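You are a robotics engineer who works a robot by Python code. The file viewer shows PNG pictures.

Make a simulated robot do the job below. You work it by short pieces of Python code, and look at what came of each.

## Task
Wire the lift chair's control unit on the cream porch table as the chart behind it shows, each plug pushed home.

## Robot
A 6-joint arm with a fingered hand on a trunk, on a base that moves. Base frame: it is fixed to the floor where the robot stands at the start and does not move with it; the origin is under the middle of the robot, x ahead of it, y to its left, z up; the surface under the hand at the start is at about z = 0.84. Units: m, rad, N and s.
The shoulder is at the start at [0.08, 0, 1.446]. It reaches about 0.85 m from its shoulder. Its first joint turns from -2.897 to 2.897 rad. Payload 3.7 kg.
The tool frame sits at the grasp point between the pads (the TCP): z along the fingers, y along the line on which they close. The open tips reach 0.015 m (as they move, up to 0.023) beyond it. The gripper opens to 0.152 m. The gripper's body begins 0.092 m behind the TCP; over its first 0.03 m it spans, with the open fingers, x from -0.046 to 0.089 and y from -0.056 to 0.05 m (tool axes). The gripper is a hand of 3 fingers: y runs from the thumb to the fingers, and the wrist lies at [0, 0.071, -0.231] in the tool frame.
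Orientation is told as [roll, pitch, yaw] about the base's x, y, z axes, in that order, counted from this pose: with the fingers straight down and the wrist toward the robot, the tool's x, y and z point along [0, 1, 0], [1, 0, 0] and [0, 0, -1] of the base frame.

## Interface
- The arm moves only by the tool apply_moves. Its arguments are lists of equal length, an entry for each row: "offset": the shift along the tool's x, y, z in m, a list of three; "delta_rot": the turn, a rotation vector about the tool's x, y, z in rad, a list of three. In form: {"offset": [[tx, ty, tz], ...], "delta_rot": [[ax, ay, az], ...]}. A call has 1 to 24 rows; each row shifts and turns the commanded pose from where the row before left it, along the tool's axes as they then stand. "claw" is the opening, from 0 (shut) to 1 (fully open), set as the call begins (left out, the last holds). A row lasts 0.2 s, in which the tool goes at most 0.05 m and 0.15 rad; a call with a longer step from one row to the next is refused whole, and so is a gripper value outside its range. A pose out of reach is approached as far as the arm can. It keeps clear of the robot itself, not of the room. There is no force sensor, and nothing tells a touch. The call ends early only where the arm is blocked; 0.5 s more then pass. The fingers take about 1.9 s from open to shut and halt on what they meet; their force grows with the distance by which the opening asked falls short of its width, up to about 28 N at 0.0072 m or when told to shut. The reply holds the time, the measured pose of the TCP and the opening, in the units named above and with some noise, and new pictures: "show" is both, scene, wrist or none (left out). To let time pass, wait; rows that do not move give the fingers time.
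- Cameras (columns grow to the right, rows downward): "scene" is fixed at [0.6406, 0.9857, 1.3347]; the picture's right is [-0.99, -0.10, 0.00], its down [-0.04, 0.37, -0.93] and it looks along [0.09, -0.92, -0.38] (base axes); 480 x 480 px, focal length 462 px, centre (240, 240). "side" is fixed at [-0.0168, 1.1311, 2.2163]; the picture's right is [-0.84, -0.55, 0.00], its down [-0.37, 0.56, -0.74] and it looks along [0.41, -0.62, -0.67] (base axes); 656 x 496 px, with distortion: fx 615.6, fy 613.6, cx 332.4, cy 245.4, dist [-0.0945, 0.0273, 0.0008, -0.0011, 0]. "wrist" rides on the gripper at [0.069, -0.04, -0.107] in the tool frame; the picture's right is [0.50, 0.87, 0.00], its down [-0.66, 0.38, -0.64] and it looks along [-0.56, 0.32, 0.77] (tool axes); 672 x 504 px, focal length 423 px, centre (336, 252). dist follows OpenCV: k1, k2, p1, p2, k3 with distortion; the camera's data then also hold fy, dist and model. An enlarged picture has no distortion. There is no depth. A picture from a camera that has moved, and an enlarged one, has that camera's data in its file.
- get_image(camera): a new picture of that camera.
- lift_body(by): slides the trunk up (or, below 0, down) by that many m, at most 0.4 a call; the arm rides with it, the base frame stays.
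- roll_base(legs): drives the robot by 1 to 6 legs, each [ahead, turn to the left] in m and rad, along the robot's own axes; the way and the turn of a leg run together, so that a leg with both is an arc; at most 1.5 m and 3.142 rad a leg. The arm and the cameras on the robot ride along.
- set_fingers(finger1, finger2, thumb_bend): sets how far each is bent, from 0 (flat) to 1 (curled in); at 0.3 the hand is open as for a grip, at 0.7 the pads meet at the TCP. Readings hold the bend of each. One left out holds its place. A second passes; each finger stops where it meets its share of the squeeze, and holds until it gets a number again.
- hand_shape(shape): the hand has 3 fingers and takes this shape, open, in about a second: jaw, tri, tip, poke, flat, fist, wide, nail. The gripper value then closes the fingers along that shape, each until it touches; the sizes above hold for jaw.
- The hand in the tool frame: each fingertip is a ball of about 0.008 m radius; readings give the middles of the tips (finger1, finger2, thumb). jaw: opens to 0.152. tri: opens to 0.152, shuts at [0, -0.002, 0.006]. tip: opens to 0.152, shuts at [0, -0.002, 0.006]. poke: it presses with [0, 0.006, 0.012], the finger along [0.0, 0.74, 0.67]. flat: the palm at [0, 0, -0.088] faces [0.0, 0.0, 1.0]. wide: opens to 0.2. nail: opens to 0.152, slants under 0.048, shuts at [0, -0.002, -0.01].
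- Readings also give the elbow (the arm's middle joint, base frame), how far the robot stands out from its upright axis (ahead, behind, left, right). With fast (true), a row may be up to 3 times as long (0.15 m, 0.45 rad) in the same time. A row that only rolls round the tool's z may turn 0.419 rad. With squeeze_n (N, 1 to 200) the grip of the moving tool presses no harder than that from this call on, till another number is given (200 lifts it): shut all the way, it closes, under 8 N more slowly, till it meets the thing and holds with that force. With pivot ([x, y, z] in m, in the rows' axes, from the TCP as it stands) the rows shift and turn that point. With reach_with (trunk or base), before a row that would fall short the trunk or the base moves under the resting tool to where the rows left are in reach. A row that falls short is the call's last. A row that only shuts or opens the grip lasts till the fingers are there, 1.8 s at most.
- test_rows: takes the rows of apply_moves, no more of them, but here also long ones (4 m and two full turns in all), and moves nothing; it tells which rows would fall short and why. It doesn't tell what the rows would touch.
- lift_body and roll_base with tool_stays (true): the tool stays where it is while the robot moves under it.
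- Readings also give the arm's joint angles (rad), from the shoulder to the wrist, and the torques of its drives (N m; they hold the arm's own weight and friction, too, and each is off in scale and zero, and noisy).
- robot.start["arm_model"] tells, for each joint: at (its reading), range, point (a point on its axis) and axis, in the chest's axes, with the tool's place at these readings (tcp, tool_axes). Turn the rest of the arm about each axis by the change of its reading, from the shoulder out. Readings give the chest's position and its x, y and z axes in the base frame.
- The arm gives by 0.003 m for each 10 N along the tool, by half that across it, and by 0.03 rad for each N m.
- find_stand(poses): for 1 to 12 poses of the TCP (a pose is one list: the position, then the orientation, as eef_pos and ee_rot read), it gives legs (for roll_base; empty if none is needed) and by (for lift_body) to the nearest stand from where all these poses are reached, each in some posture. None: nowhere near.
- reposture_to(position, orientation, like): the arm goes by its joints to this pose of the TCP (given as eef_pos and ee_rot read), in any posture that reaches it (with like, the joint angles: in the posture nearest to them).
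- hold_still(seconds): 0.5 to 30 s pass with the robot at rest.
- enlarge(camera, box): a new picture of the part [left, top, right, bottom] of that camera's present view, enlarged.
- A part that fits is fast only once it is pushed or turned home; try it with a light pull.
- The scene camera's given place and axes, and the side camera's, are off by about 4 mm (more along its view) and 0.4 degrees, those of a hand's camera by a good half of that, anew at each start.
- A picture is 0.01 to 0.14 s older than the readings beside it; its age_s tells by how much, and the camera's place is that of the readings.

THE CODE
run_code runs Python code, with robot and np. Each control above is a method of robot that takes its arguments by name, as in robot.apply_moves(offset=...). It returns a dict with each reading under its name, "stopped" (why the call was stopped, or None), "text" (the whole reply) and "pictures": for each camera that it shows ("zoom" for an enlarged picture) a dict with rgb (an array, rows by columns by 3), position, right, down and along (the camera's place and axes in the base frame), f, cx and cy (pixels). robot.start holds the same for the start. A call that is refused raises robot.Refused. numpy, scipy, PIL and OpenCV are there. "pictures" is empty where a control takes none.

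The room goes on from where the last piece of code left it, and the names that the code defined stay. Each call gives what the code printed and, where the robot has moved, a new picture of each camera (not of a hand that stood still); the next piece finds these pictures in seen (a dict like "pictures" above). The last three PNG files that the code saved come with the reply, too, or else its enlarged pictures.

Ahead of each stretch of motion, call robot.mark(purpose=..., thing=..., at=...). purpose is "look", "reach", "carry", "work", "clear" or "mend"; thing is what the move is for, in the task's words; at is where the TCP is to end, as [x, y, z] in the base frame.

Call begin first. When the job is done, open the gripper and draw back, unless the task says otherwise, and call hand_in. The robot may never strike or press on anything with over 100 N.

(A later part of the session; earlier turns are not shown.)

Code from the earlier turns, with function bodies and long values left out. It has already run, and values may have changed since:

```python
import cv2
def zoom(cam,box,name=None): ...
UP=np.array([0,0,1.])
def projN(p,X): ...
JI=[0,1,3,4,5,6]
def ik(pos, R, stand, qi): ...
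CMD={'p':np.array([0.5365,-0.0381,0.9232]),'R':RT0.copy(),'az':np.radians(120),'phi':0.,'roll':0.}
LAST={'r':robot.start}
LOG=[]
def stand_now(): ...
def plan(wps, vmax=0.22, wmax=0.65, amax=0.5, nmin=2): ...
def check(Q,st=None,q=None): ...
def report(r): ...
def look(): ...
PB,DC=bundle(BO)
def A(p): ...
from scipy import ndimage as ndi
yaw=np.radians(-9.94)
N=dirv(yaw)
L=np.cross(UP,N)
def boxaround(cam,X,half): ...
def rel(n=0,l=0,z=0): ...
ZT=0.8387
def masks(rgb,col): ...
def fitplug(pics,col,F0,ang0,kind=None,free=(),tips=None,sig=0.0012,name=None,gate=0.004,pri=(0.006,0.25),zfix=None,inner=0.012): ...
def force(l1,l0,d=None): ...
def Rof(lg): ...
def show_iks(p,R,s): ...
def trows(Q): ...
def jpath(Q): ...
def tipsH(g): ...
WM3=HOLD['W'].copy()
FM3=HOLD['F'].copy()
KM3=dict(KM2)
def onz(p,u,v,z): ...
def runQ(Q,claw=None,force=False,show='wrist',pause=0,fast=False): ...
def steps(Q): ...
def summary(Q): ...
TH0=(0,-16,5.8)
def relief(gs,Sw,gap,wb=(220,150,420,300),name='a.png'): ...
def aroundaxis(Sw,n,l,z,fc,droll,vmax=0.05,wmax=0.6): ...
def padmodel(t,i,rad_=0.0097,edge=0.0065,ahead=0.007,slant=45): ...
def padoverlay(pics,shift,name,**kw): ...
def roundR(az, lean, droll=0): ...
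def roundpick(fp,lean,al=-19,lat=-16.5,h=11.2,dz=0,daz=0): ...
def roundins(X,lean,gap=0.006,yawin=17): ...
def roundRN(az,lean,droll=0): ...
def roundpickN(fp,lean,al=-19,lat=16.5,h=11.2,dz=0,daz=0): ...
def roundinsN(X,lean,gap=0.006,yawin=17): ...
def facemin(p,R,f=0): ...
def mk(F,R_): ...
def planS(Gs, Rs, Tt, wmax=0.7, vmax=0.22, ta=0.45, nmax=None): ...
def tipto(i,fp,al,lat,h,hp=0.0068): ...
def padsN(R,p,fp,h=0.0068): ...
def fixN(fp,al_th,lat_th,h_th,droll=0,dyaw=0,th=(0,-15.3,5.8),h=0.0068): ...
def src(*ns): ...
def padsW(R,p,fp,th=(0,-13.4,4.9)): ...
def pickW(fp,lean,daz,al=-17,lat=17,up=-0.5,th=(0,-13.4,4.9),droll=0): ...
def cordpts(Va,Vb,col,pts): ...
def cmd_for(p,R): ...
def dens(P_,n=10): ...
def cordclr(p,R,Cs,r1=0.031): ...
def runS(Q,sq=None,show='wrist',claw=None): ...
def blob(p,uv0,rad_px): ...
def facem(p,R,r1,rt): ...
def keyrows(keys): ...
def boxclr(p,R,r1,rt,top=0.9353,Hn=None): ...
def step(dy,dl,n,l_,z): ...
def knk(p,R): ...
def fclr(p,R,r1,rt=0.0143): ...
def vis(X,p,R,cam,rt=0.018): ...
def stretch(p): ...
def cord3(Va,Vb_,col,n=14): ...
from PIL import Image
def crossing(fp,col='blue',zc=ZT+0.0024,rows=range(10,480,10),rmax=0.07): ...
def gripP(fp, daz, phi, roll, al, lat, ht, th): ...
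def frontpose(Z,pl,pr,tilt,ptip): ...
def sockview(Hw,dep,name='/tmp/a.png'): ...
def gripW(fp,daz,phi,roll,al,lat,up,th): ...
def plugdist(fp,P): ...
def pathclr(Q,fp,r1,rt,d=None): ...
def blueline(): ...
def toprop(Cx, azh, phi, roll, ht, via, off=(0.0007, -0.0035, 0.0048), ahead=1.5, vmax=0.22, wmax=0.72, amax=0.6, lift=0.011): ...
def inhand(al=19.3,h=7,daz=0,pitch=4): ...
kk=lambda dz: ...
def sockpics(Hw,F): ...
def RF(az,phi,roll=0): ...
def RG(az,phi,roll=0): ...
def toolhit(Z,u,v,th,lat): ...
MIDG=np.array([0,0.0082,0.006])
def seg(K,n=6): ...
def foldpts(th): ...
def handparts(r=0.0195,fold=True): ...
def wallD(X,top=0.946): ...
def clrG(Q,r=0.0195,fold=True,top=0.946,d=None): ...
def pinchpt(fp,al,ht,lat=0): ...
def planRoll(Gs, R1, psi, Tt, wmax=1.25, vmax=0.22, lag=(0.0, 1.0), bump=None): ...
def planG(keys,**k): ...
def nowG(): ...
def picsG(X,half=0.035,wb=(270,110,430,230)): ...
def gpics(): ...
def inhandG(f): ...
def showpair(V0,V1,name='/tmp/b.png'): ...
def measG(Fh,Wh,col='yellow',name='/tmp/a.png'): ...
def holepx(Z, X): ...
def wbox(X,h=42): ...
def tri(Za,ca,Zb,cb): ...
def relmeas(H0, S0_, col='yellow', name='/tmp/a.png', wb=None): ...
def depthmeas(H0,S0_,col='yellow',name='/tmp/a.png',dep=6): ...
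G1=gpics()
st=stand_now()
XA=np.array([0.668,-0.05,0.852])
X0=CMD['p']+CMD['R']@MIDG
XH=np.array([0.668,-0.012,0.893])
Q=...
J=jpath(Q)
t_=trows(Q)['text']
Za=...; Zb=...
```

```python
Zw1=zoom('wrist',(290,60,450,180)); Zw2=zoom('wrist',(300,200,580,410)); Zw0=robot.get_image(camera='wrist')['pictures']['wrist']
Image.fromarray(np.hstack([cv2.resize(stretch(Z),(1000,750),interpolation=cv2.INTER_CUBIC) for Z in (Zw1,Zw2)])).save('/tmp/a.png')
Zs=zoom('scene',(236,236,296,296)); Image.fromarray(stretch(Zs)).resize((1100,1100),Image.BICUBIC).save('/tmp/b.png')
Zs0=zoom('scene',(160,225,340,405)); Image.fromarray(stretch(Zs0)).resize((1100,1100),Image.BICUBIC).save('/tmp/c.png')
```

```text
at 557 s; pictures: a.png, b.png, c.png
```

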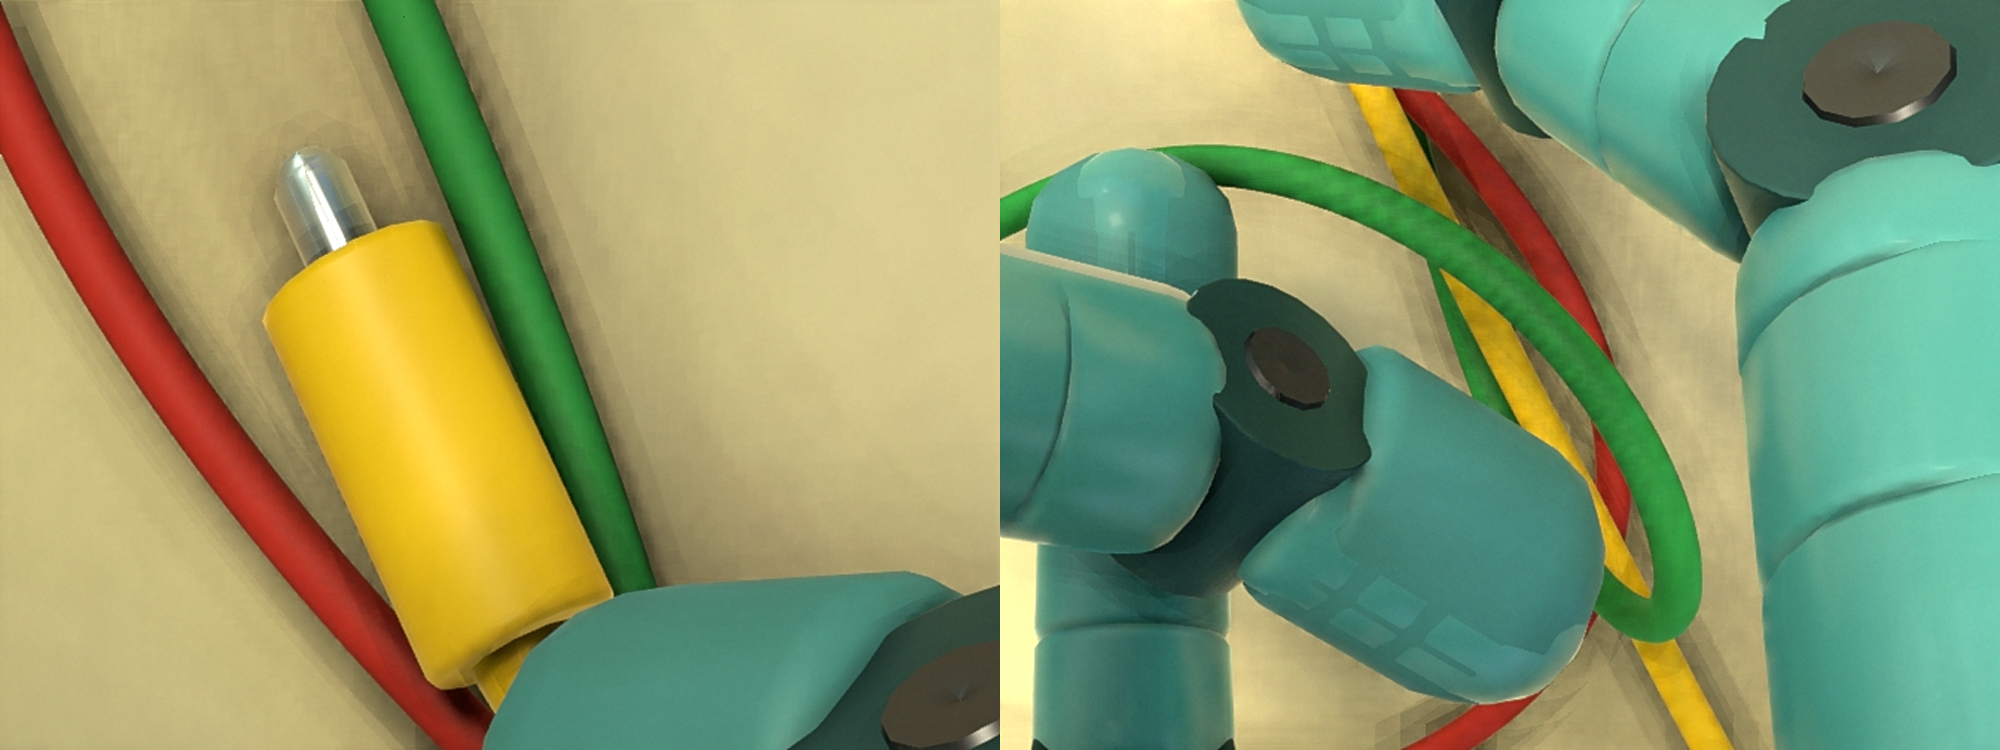

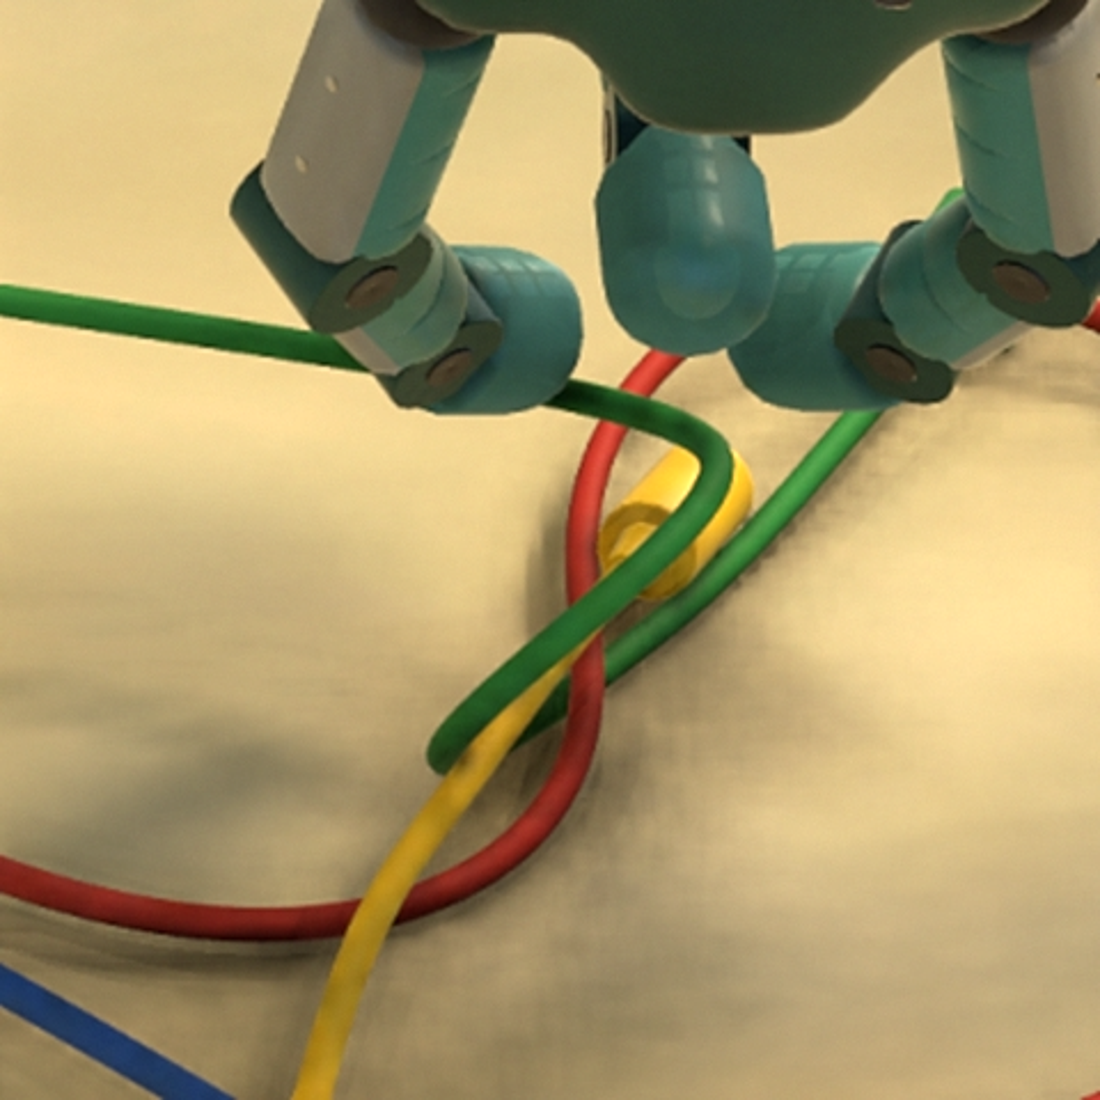

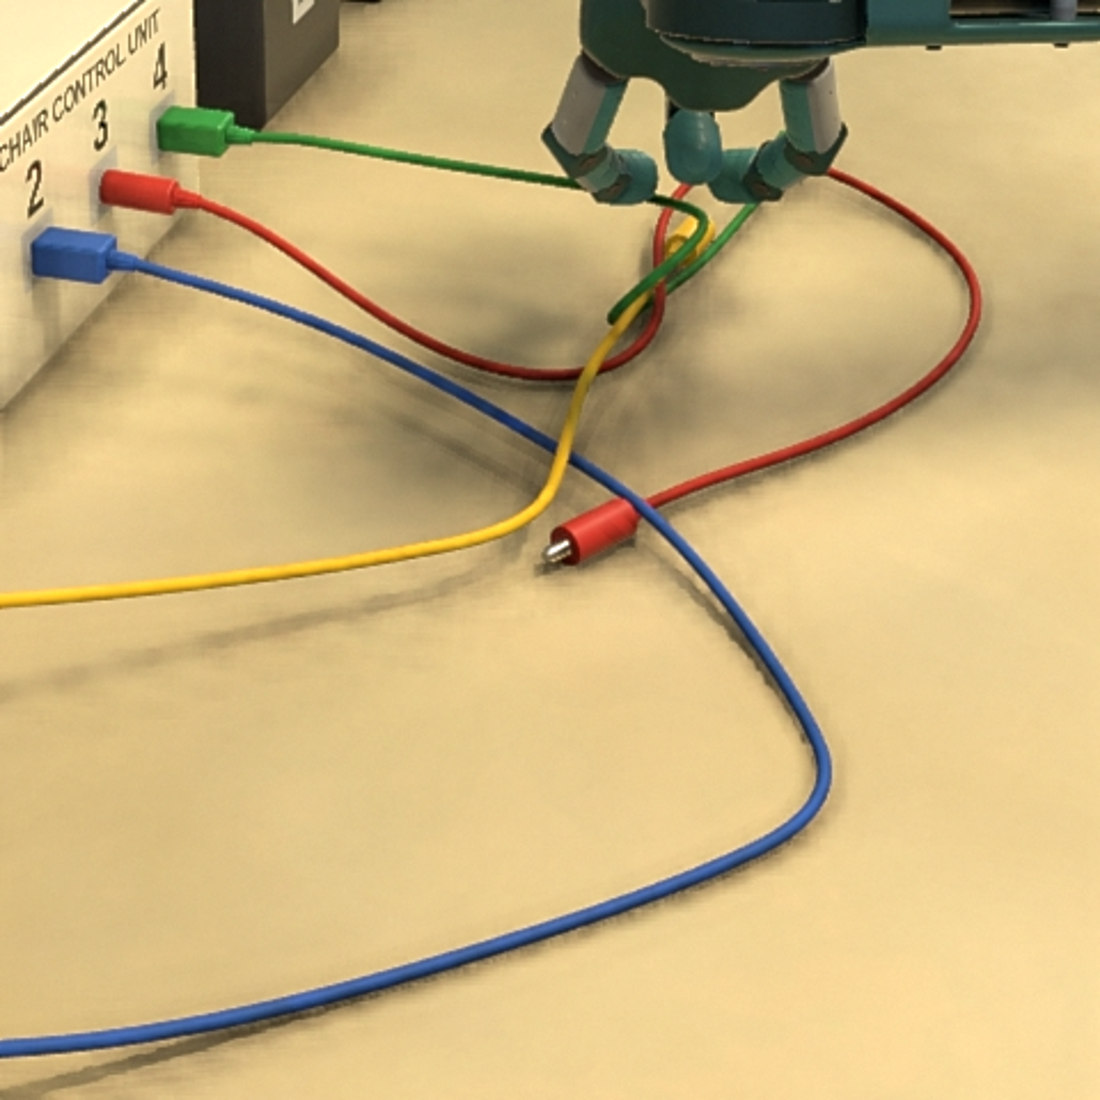

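```python
def cord3d(Zs,pix,scale,Zw,col,zr=(ZT,ZT+0.07)):
    m,_=masks(Zw['rgb'],col); dt=ndi.distance_transform_edt(m); out=[]
    for u,v in pix:
        zs=np.linspace(zr[0],zr[1],281); P=np.array([onz(Zs,u*scale,v*scale,z) for z in zs]); uu,vv=projN(A(Zw),P); ok=(uu>0)&(uu<m.shape[1]-1)&(vv>0)&(vv<m.shape[0]-1)
        val=np.where(ok,ndi.map_coordinates(dt,[np.clip(vv-.5,0,m.shape[0]-1),np.clip(uu-.5,0,m.shape[1]-1)],order=1),0); lab,n=ndi.label(val>1.5)
        c=[P[np.round(ndi.center_of_mass(val,lab,i+1)[0]).astype(int)] for i in range(n)]
        print((u,v),[(np.r_[x[:2],x[2]-ZT]*1000).round(0).tolist() for x in c]); out.append(c)
    return out
sc=Zs['rgb'].shape[0]/1100
print('green upper'); cg=cord3d(Zs,[(100,310),(250,335),(590,398),(660,420),(715,460),(700,510),(650,565),(570,630),(490,700),(445,750)],sc,Zw0,'green')
print('green lower'); cord3d(Zs,[(540,720),(630,660),(700,595),(780,515),(850,435)],sc,Zw0,'green',(ZT,ZT+0.02))
print('yellow'); cord3d(Zs,[(560,670),(500,735),(450,800),(400,875),(350,980),(320,1080)],sc,Zw0,'yellow',(ZT,ZT+0.035))
print('red'); cord3d(Zs,[(650,372),(605,440),(585,520),(588,690),(570,780),(480,875)],sc,Zw0,'red',(ZT,ZT+0.035))
F0=onz(Zw0,349,103,ZT+0.008); Rr=onz(Zw0,371,162,ZT+0.01); an=np.arctan2(*(F0-Rr)[1::-1]); print(F0,Rr,np.degrees(an))
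fA=fitplug([Zw1,zoom('scene',boxaround('scene',(F0+Rr)/2,0.03))],'yellow',F0,(an,0,0),name='/tmp/a.png'); tipsH(fA)
```

```text
green upper
(100, 310) []
(250, 335) []
(590, 398) [[675.0, -7.0, 46.0]]
(660, 420) [[665.0, 4.0, 48.0], [665.0, 17.0, 54.0], [664.0, 40.0, 64.0]]
(715, 460) [[658.0, 30.0, 55.0]]
(700, 510) [[659.0, 32.0, 49.0]]
(650, 565) [[665.0, 33.0, 42.0]]
(570, 630) [[676.0, 13.0, 23.0], [674.0, 51.0, 41.0]]
(490, 700) [[686.0, 6.0, 9.0], [686.0, 11.0, 12.0], [684.0, 52.0, 32.0]]
(445, 750) [[691.0, 5.0, 1.0], [690.0, 25.0, 11.0], [689.0, 54.0, 26.0]]
green lower
(540, 720) [[679.0, 21.0, 14.0]]
(630, 660) []
(700, 595) [[660.0, -45.0, 1.0]]
(780, 515) [[650.0, -71.0, 1.0]]
(850, 435) [[641.0, -97.0, 2.0], [641.0, -92.0, 4.0]]
yellow
(560, 670) [[677.0, -6.0, 8.0], [677.0, -5.0, 8.0], [677.0, 0.0, 11.0], [677.0, 5.0, 13.0], [677.0, 7.0, 14.0]]
(500, 735) [[685.0, 1.0, 2.0], [683.0, 29.0, 15.0], [683.0, 48.0, 25.0]]
(450, 800) [[689.0, 29.0, 6.0], [688.0, 52.0, 18.0], [687.0, 68.0, 26.0], [687.0, 75.0, 30.0], [687.0, 78.0, 31.0]]
(400, 875) [[695.0, 38.0, 0.0], [694.0, 55.0, 9.0], [693.0, 74.0, 19.0]]
(350, 980) []
(320, 1080) []
red
(650, 372) [[670.0, -106.0, 6.0], [669.0, -89.0, 13.0], [669.0, -71.0, 22.0], [669.0, -70.0, 22.0], [668.0, -56.0, 28.0]]
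(605, 440) [[675.0, -73.0, 10.0], [674.0, -59.0, 16.0]]
(585, 520) [[676.0, -47.0, 10.0], [676.0, -37.0, 15.0]]
(588, 690) [[673.0, 6.0, 11.0]]
(570, 780) [[675.0, 17.0, 4.0], [675.0, 18.0, 4.0], [675.0, 21.0, 5.0], [675.0, 22.0, 6.0]]
(480, 875) []
[ 0.6613 -0.0638  0.8467] [ 0.6702 -0.0387  0.8487] -109.56236715877306
fit F [ 0.6622 -0.0639  0.8472] az,pitch,roll [-104.2   -5.9    0. ] offs [[0.0, -0.0], [-1.5, -0.8]] {} n [133, 143] ok True
f1 [-46.3 -23.2  42.3] over table 55.4
f2 [-59.7   8.2  40.6] over table 55.1
at 557 s; pictures: a.png
```

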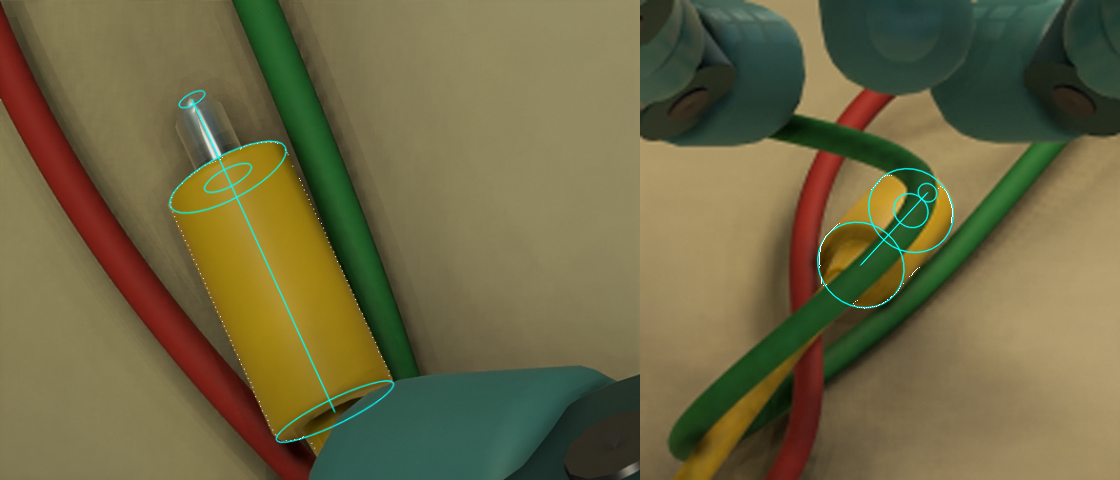

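```python
def inplug(f,al,lat,h): return f['F']+f['W']@np.array([al,lat,h])/1000
XA=inplug(fA,-20.5,-1.0,4.3); print(XA,XA[2]-ZT)
for az,ph in ((-100,31),(-99,32),(-98,32)):
    R=RG(az,ph); print(az,ph,show_iks(XA-R@MIDG-(LAST['p']-CMD['p']),R,stand_now()))
X0,e=nowG(); print(X0,e)
Xh=XA+0.016*UP
Q=planG([(X0+0.6*(Xh-X0)*[1,1,0]-0.003*UP,-88,34,0),(Xh,-98,31,0)],vmax=0.08,wmax=0.5,amax=0.3)
print(len(Q),check(Q),steps(Q)); J=jpath(Q); print(J[:,4].round(2)); t_=trows(Q)['text']; print(t_[:200]); clrG(Q,r=0.017)
```

```text
[ 0.6662 -0.0443  0.8536] 0.014909024893088096
-100 31 [([0.39, 0.0, 1.57, -1.2, -2.0, -1.41], 0.01)]
-99 32 [([0.38, 0.0, 1.56, -1.22, -2.0, -1.41], 0.01)]
-98 32 [([0.38, -0.01, 1.57, -1.22, -1.98, -1.42], 0.02)]
[ 0.6674 -0.0164  0.8952] [-81.9675  35.4783  -0.1624]
5 {'n': 5, 'margin': 0.008, 'err': 0.0, 'jump': 0.06, 'q': array([ 0.38, -0.02,  1.65, -1.24, -2.  , -1.48])} (np.float64(0.0123), np.float64(0.087))
[-1.94 -1.95 -1.97 -1.99 -2.  ]
every row is in reach
fingertips at the last pose, as now bent (base frame): [[0.649, -0.04, 0.868], [0.683, -0.044, 0.868], [0.672, -0.001, 0.897]]
f wall min 157 (row 4) end 157 | table min 21 end 21
th wall min 195 (row 3) end 195 | table min 57 end 57
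body wall min 158 (row 4) end 158 | table min 89 end 89
cam wall min 266 (row 4) end 266 | table min 140 end 140
wr wall min 159 (row 4) end 159 | table min 96 end 96
at 557 s; pictures: scene, wrist, side
```

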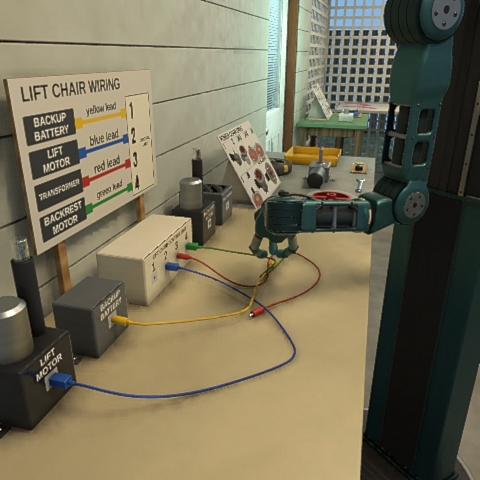

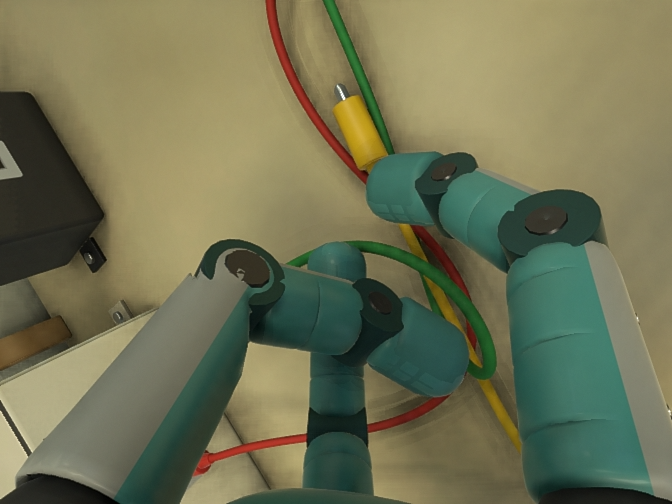

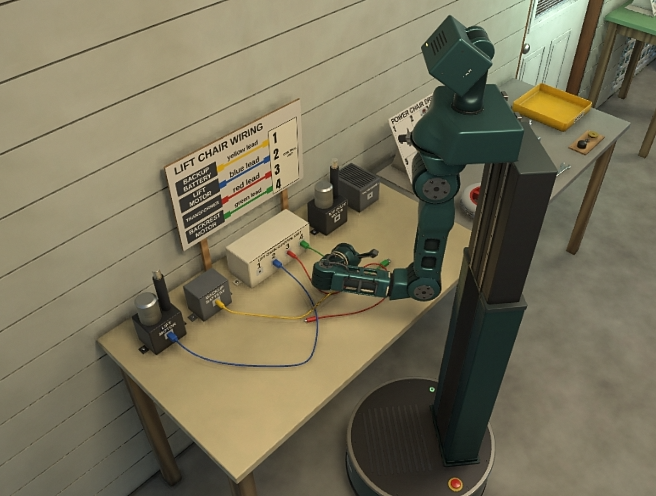

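```python
XA=inplug(fA,-19.5,-1.0,4.3); dd=LAST['p']-CMD['p']; st=stand_now()
def qat(X,az,ph,ro=0,st=None,q=None):
    R=RG(az,ph,ro); q_,e=ik(np.array(X)-R@MIDG-dd,R,st or stand_now(),np.array(LAST['r']['joint angles']) if q is None else q); return q_[JI].round(2).tolist(),round(e,4)
for ro in (-4,0,4): print(ro,qat(XA,-96,32,ro))
for X,az in (((0.655,-0.04,0.868),-92),((0.62,-0.035,0.88),-82),((0.625,0.0,0.915),-68),((0.66,0.05,0.93),-55),((0.73,0.10,0.925),-38),((0.81,0.135,0.905),-20),((0.872,0.135,0.893),-10)):
    print(X,az,qat(X,az,33),qat(X,az,36,-4))
```

```text
-4 ([0.39, 0.02, 1.53, -1.22, -1.99, -1.47], np.float64(0.0))
0 ([0.37, -0.02, 1.59, -1.23, -1.96, -1.43], np.float64(0.0))
4 ([0.35, -0.07, 1.63, -1.23, -1.93, -1.38], np.float64(0.0))
(0.655, -0.04, 0.868) -92 ([0.31, -0.08, 1.69, -1.27, -1.96, -1.49], np.float64(0.0)) ([0.31, -0.03, 1.59, -1.3, -2.01, -1.51], np.float64(0.002))
(0.62, -0.035, 0.88) -82 ([0.18, -0.26, 1.9, -1.28, -1.93, -1.53], np.float64(0.0)) ([0.18, -0.2, 1.81, -1.32, -1.98, -1.56], np.float64(0.0))
(0.625, 0.0, 0.915) -68 ([-0.02, -0.31, 2.07, -1.32, -1.92, -1.67], np.float64(0.0)) ([-0.03, -0.26, 1.99, -1.37, -1.97, -1.7], np.float64(0.0))
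(0.66, 0.05, 0.93) -55 ([-0.13, -0.25, 2.08, -1.33, -1.83, -1.77], np.float64(0.0)) ([-0.15, -0.2, 2.0, -1.39, -1.89, -1.8], np.float64(0.0))
(0.73, 0.1, 0.925) -38 ([-0.08, -0.16, 1.98, -1.24, -1.5, -1.86], np.float64(0.0)) ([-0.12, -0.12, 1.9, -1.32, -1.57, -1.85], np.float64(0.0))
(0.81, 0.135, 0.905) -20 ([0.09, -0.07, 1.82, -1.1, -1.04, -1.98], np.float64(0.0)) ([0.03, -0.04, 1.75, -1.22, -1.1, -1.92], np.float64(0.0))
(0.872, 0.135, 0.893) -10 ([0.27, 0.03, 1.67, -0.93, -0.71, -2.16], np.float64(0.0)) ([0.21, 0.04, 1.62, -1.12, -0.76, -2.02], np.float64(0.0))
at 557 s; pictures: none, as the robot has not moved
```

```python
X0,e=nowG(); Xh=XA+0.017*UP
Q=planG([(X0+0.6*(Xh-X0)*[1,1,0]-0.003*UP,-88,34,1),(Xh,-96,32,2)],vmax=0.08,wmax=0.5,amax=0.3)
t_=trows(Q)['text']; print(check(Q),t_[:40])
r=robot.set_fingers(finger1=0.655,finger2=0.655); report(r)
r=runS(Q); REF=LOG[-1]
Zw1=zoom('wrist',(280,110,440,230)); Zs=zoom('scene',boxaround('scene',XA,0.045))
fA2=fitplug([Zw1,Zs],'yellow',fA['F'],fA['ang'],name='/tmp/a.png'); tipsH(fA2)
Image.fromarray(np.hstack([cv2.resize(stretch(Z),(Z['rgb'].shape[1]*750//Z['rgb'].shape[0],750),interpolation=cv2.INTER_CUBIC) for Z in (Zw1,Zs)])).save('/tmp/b.png')
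```

```text
{'n': 5, 'margin': 0.042, 'err': 0.0, 'jump': 0.06, 'q': array([ 0.35, -0.05,  1.68, -1.26, -1.96, -1.46])} every row is in reach
fingertips at the 
t 557.7 stop None eef [ 0.6668 -0.0195  0.9048] eef-cmd [-1.6 -4.4  2.1]
  bend [0.65, 0.65, 1.0] tips [[0.0146, 0.0089, 0.0053], [-0.0153, 0.0098, 0.0054], [0.0006, 0.0293, -0.0403]] q [0.183, -0.12, 0.0, 1.81, -1.346, -1.941, -1.604] tau [-0.42, 3.47, 1.32, 4.45, -0.94, 0.01, 0.08]
t 559.1 stop None eef [ 0.665  -0.0485  0.8807] cam-cmd [-0.7 -3.7  3.9] mm rot [0.44 0.26 0.15] deg eef-cmd [-0.9 -3.9  3. ]
  bend [0.65, 0.65, 1.0] tips [[0.0146, 0.0089, 0.0053], [-0.0153, 0.0098, 0.0054], [0.0006, 0.0293, -0.0403]] q [0.36, -0.068, 0.0, 1.707, -1.262, -1.96, -1.482] tau [-0.98, 3.8, 1.04, 5.04, -0.96, -0.01, -0.04]
fit F [ 0.6624 -0.0649  0.847 ] az,pitch,roll [-106.2   -3.6    0. ] offs [[0.0, -0.0], [-1.5, -1.0]] {} n [137, 238] ok True
f1 [-20.1 -16.9  23.8] over table 33.3
f2 [-26.8  12.2  23.6] over table 33.6
at 559 s; pictures: scene, wrist, side, a.png, b.png
```

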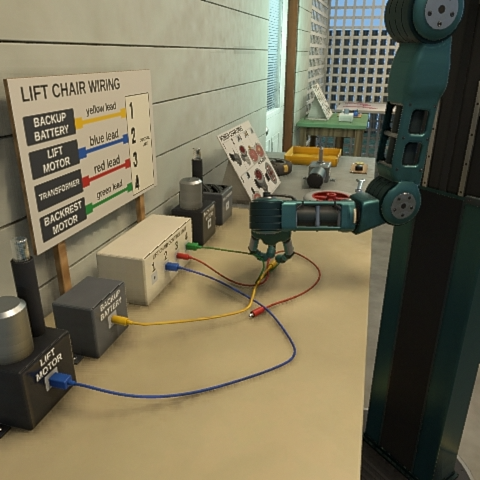

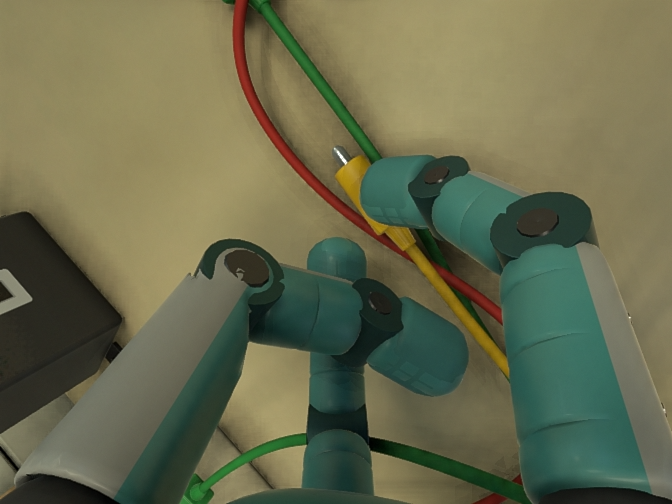

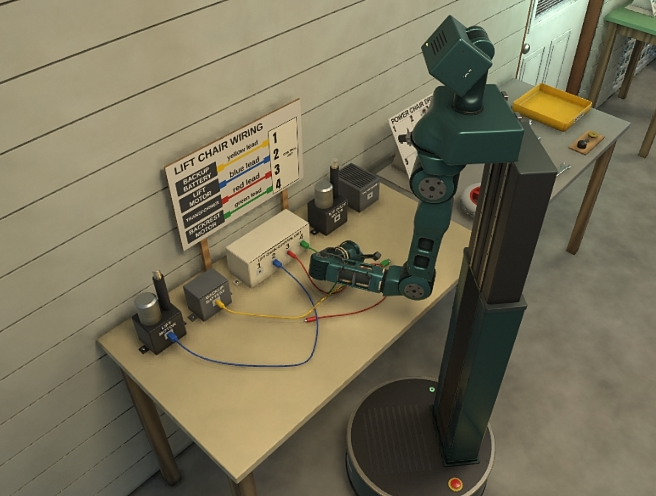

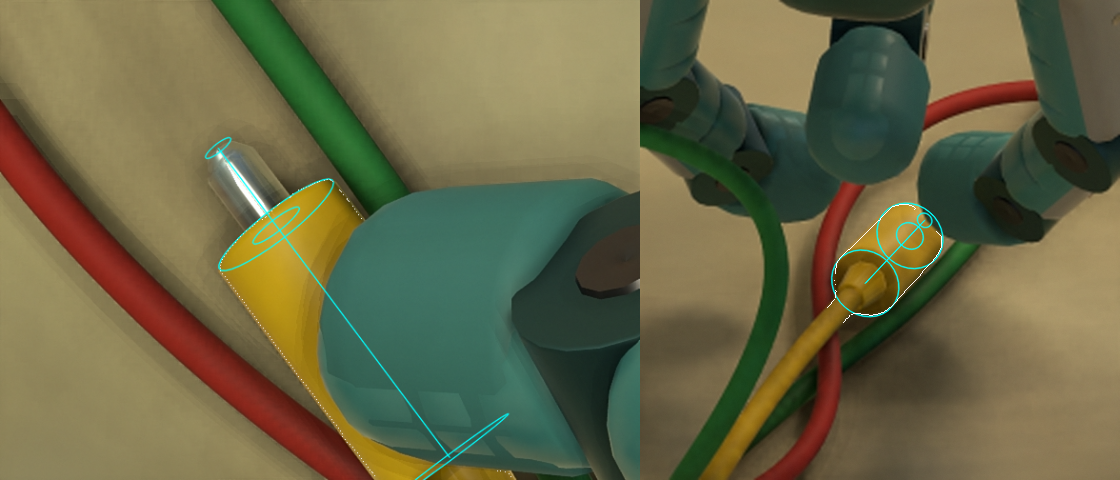

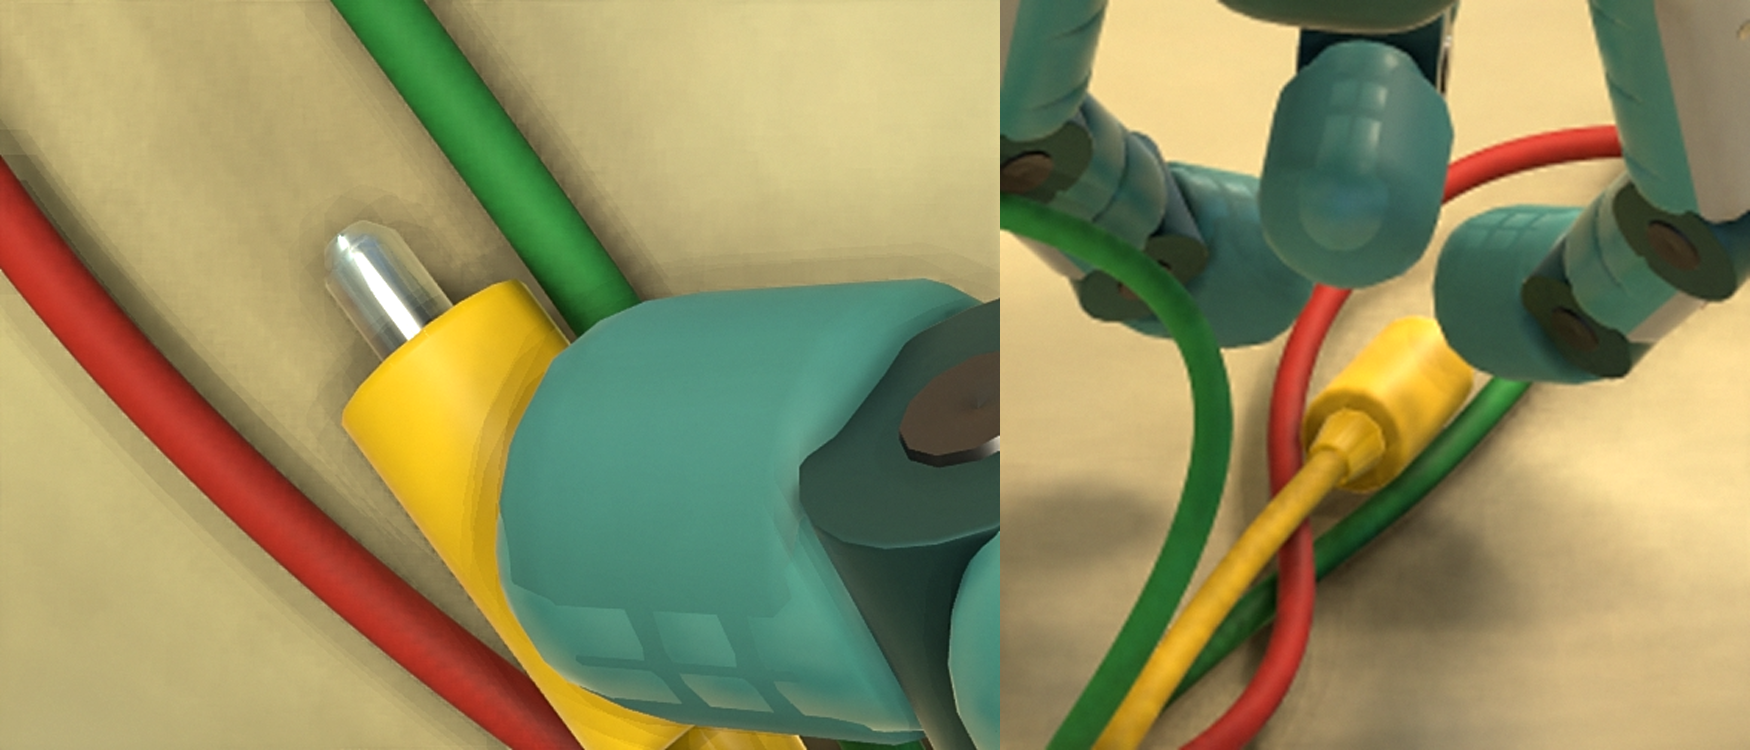

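```python
T=np.array(LAST['r']['fingertips']); Xt=LAST['p']+LAST['R']@(T[0]+T[1])/2; X0,e=nowG()
d=inplug(fA2,-19.8,-2.0,4.0)-Xt; print(d*1000,(Xt+d)[2]-ZT)
Q=planG([(X0+d*[0.9,0.9,0.3],-96.3,32,1),(X0+d,-96.5,32,0.3)],vmax=0.03,wmax=0.3,amax=0.15); print(len(Q),check(Q))
r=runS(Q); force(LOG[-1],REF)
def lookA(f0):
    Zw1=zoom('wrist',(270,130,430,250)); Zs=zoom('scene',boxaround('scene',f0['F']-0.015*f0['W'][:,0]+0.005*UP,0.036))
    f=fitplug([Zw1,Zs],'yellow',f0['F'],f0['ang'],name='/tmp/a.png'); tipsH(f)
    Image.fromarray(np.hstack([cv2.resize(stretch(Z),(Z['rgb'].shape[1]*750//Z['rgb'].shape[0],750),interpolation=cv2.INTER_CUBIC) for Z in (Zw1,Zs)])).save('/tmp/b.png'); return f
fA3=lookA(fA2)
```

```text
[ -0.3334  -2.4264 -19.9058] 0.013520913234558063
5 {'n': 5, 'margin': 0.042, 'err': 0.0, 'jump': 0.04, 'q': array([ 0.37, -0.02,  1.57, -1.23, -1.95, -1.4 ])}
t 560.6 stop None eef [ 0.6651 -0.0517  0.8611] cam-cmd [-2.1 -3.9  3. ] mm rot [0.5 0.2 0.1] deg eef-cmd [-0.6 -4.7  3.3]
  bend [0.65, 0.66, 1.0] tips [[0.0146, 0.0089, 0.0053], [-0.0147, 0.0082, 0.0057], [0.0006, 0.0293, -0.0403]] q [0.38, -0.038, 0.0, 1.602, -1.229, -1.951, -1.424] tau [-0.49, 3.26, 1.17, 4.03, -0.42, -0.25, -0.17]
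dtau [ 0.49 -0.54 -1.01  0.54 -0.24 -0.13] per N along n [-0.063  0.482  0.176 -0.074  0.227  0.093] F(n,l,z) [-1.3 -0.3 -2.8] n only -1.7
fit F [ 0.6618 -0.0653  0.8446] az,pitch,roll [-104.2   -3.9    0. ] offs [[0.0, 0.0], [0.5, -0.4]] {} n [143, 160] ok True
f1 [-17.5 -16.9   5.7] over table 12.8
f2 [-20.7  12.3   5.7] over table 13.0
at 561 s; pictures: scene, wrist, side, a.png, b.png
```

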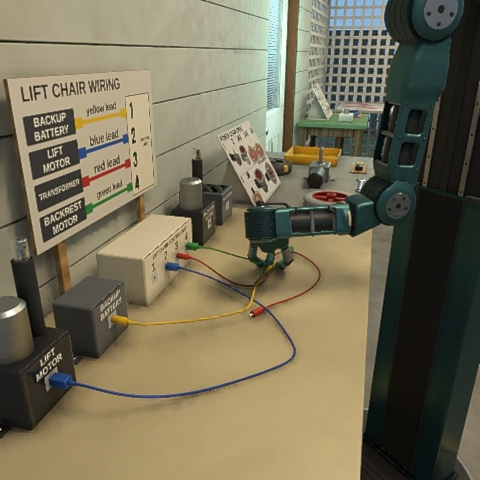

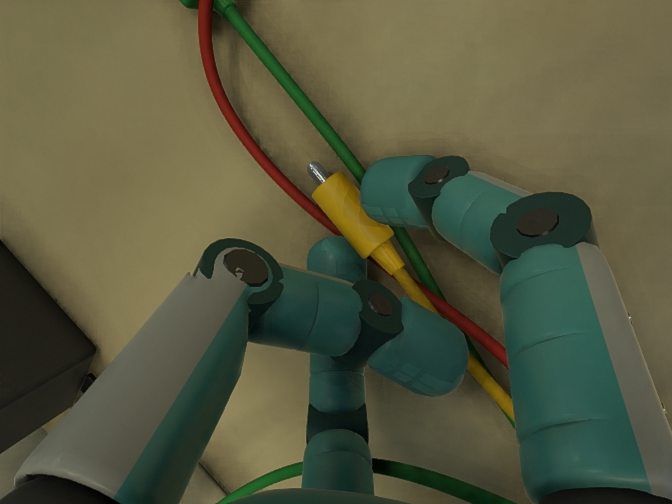

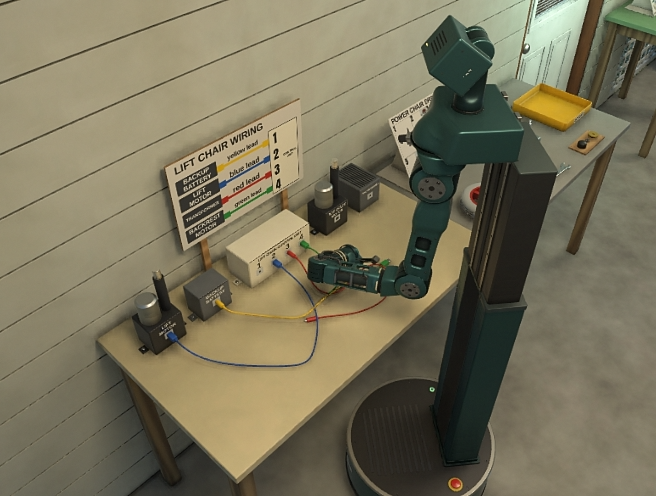

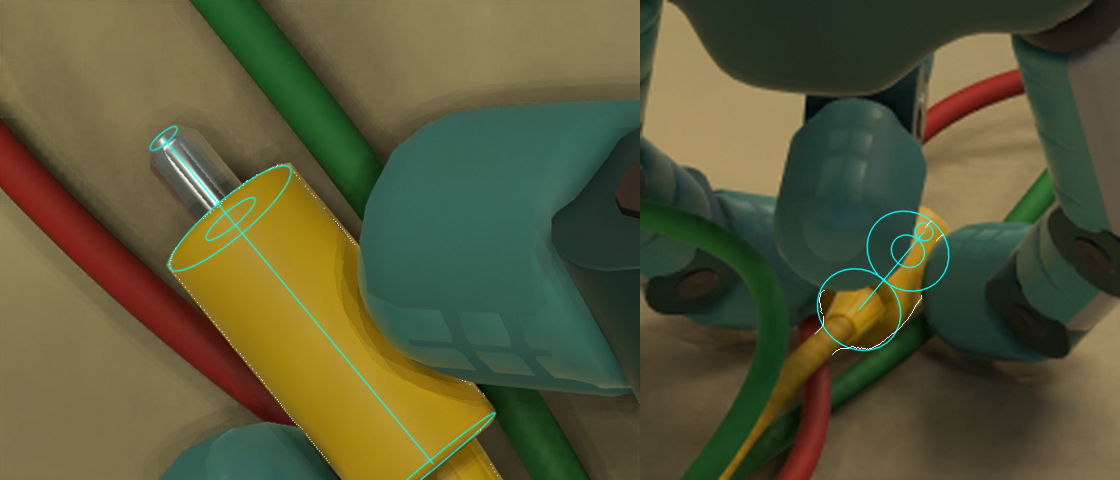

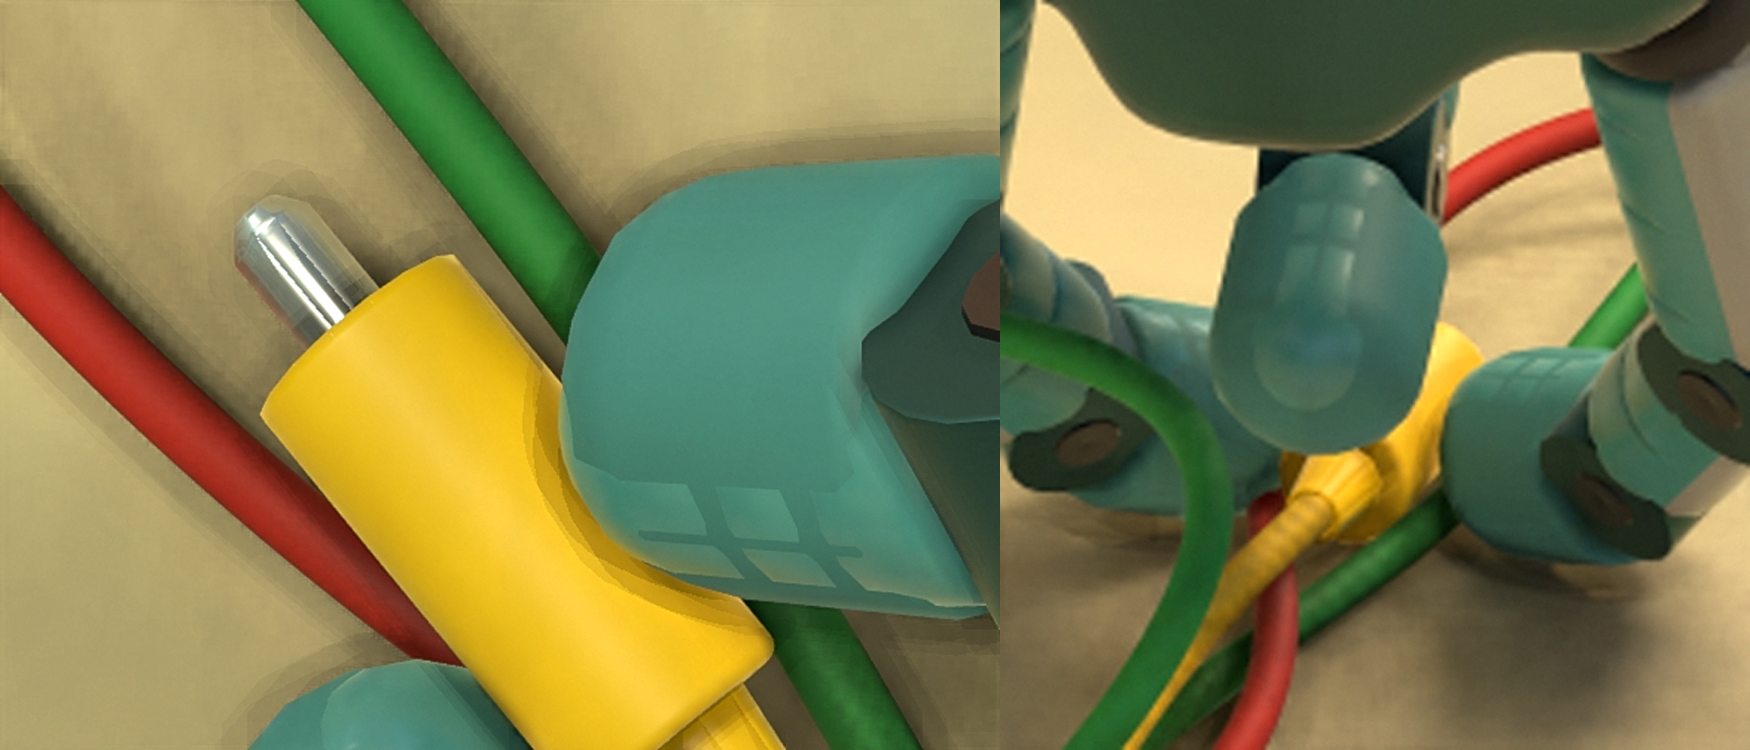

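```python
Q=plan([rel(0,0,-1.5)],vmax=0.02,amax=0.2,nmin=1); r=runS(Q); force(LOG[-1],REF)
r=robot.set_fingers(finger1=0.755,finger2=0.755); report(r); pw=look(); force(LOG[-1],REF)
fA4=lookA(fA3); inhandG(fA4)
G0=gpics(); gw=fitplug(G0[:1],'yellow',fA4['F'],fA4['ang']); inhandG(gw); showpair(G1,G0,'/tmp/c.png')
```

```text
t 561.3 stop None eef [ 0.6648 -0.0519  0.8606] cam-cmd [-0.3 -4.2  3.5] mm rot [ 0.36 -0.04 -0.03] deg eef-cmd [-0.9 -4.9  4.3]
  bend [0.65, 0.66, 1.0] tips [[0.0146, 0.0089, 0.0053], [-0.0151, 0.0087, 0.0059], [0.0006, 0.0293, -0.0403]] q [0.38, -0.04, 0.0, 1.602, -1.229, -1.951, -1.421] tau [-0.61, 2.79, 1.05, 3.28, -0.01, -0.36, -0.2]
dtau [ 0.37 -1.01 -1.76  0.95 -0.35 -0.16] per N along n [-0.063  0.482  0.176 -0.074  0.227  0.093] F(n,l,z) [-2.  -0.2 -4.8] n only -2.5
t 562.3 stop None eef [ 0.6661 -0.0502  0.8604] eef-cmd [ 0.4 -3.2  4.1]
  bend [0.67, 0.68, 1.0] tips [[0.0134, 0.0073, 0.0061], [-0.0111, 0.0064, 0.0053], [0.0006, 0.0293, -0.0403]] q [0.379, -0.038, 0.0, 1.599, -1.227, -1.951, -1.417] tau [-0.16, 2.88, 1.19, 2.54, -0.14, -0.42, -0.17]
cam-cmd [-0.4 -3.6  3.8] rot [0.52 0.04 0.09]
dtau [ 0.82 -0.92 -2.5   0.82 -0.41 -0.13] per N along n [-0.062  0.482  0.177 -0.074  0.227  0.093] F(n,l,z) [-1.9 -2.  -5.6] n only -2.6
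fit F [ 0.6624 -0.0659  0.8467] az,pitch,roll [-101.3  -10.3    0. ] offs [[-0.0, 0.0], [2.3, 2.1]] {} n [193, 106] ok True
f1 [-17.8 -13.7   1.1] over table 12.2
f2 [-19.8  10.7   2.1] over table 13.6
in hand: F [ 1.3 -6.1 19.5] axis [ 0.085 -0.739  0.669] lean 42.0 yaw -6.6 | tips mid [-18.8  -1.5   1.6] MIDG [-19.7  -0.4   0.5] gap 24.5
fit F [ 0.664  -0.067   0.8442] az,pitch,roll [-99.5  -5.8   0. ] offs [[-0.0, -0.0]] {} n [146] ok True
in hand: F [-0.4 -5.6 22.2] axis [ 0.055 -0.791  0.61 ] lean 37.6 yaw -4.0 | tips mid [-19.8  -2.7   5.5] MIDG [-20.7  -1.6   4.4] gap 24.5
at 562 s; pictures: scene, wrist, side, a.png, b.png, c.png
```

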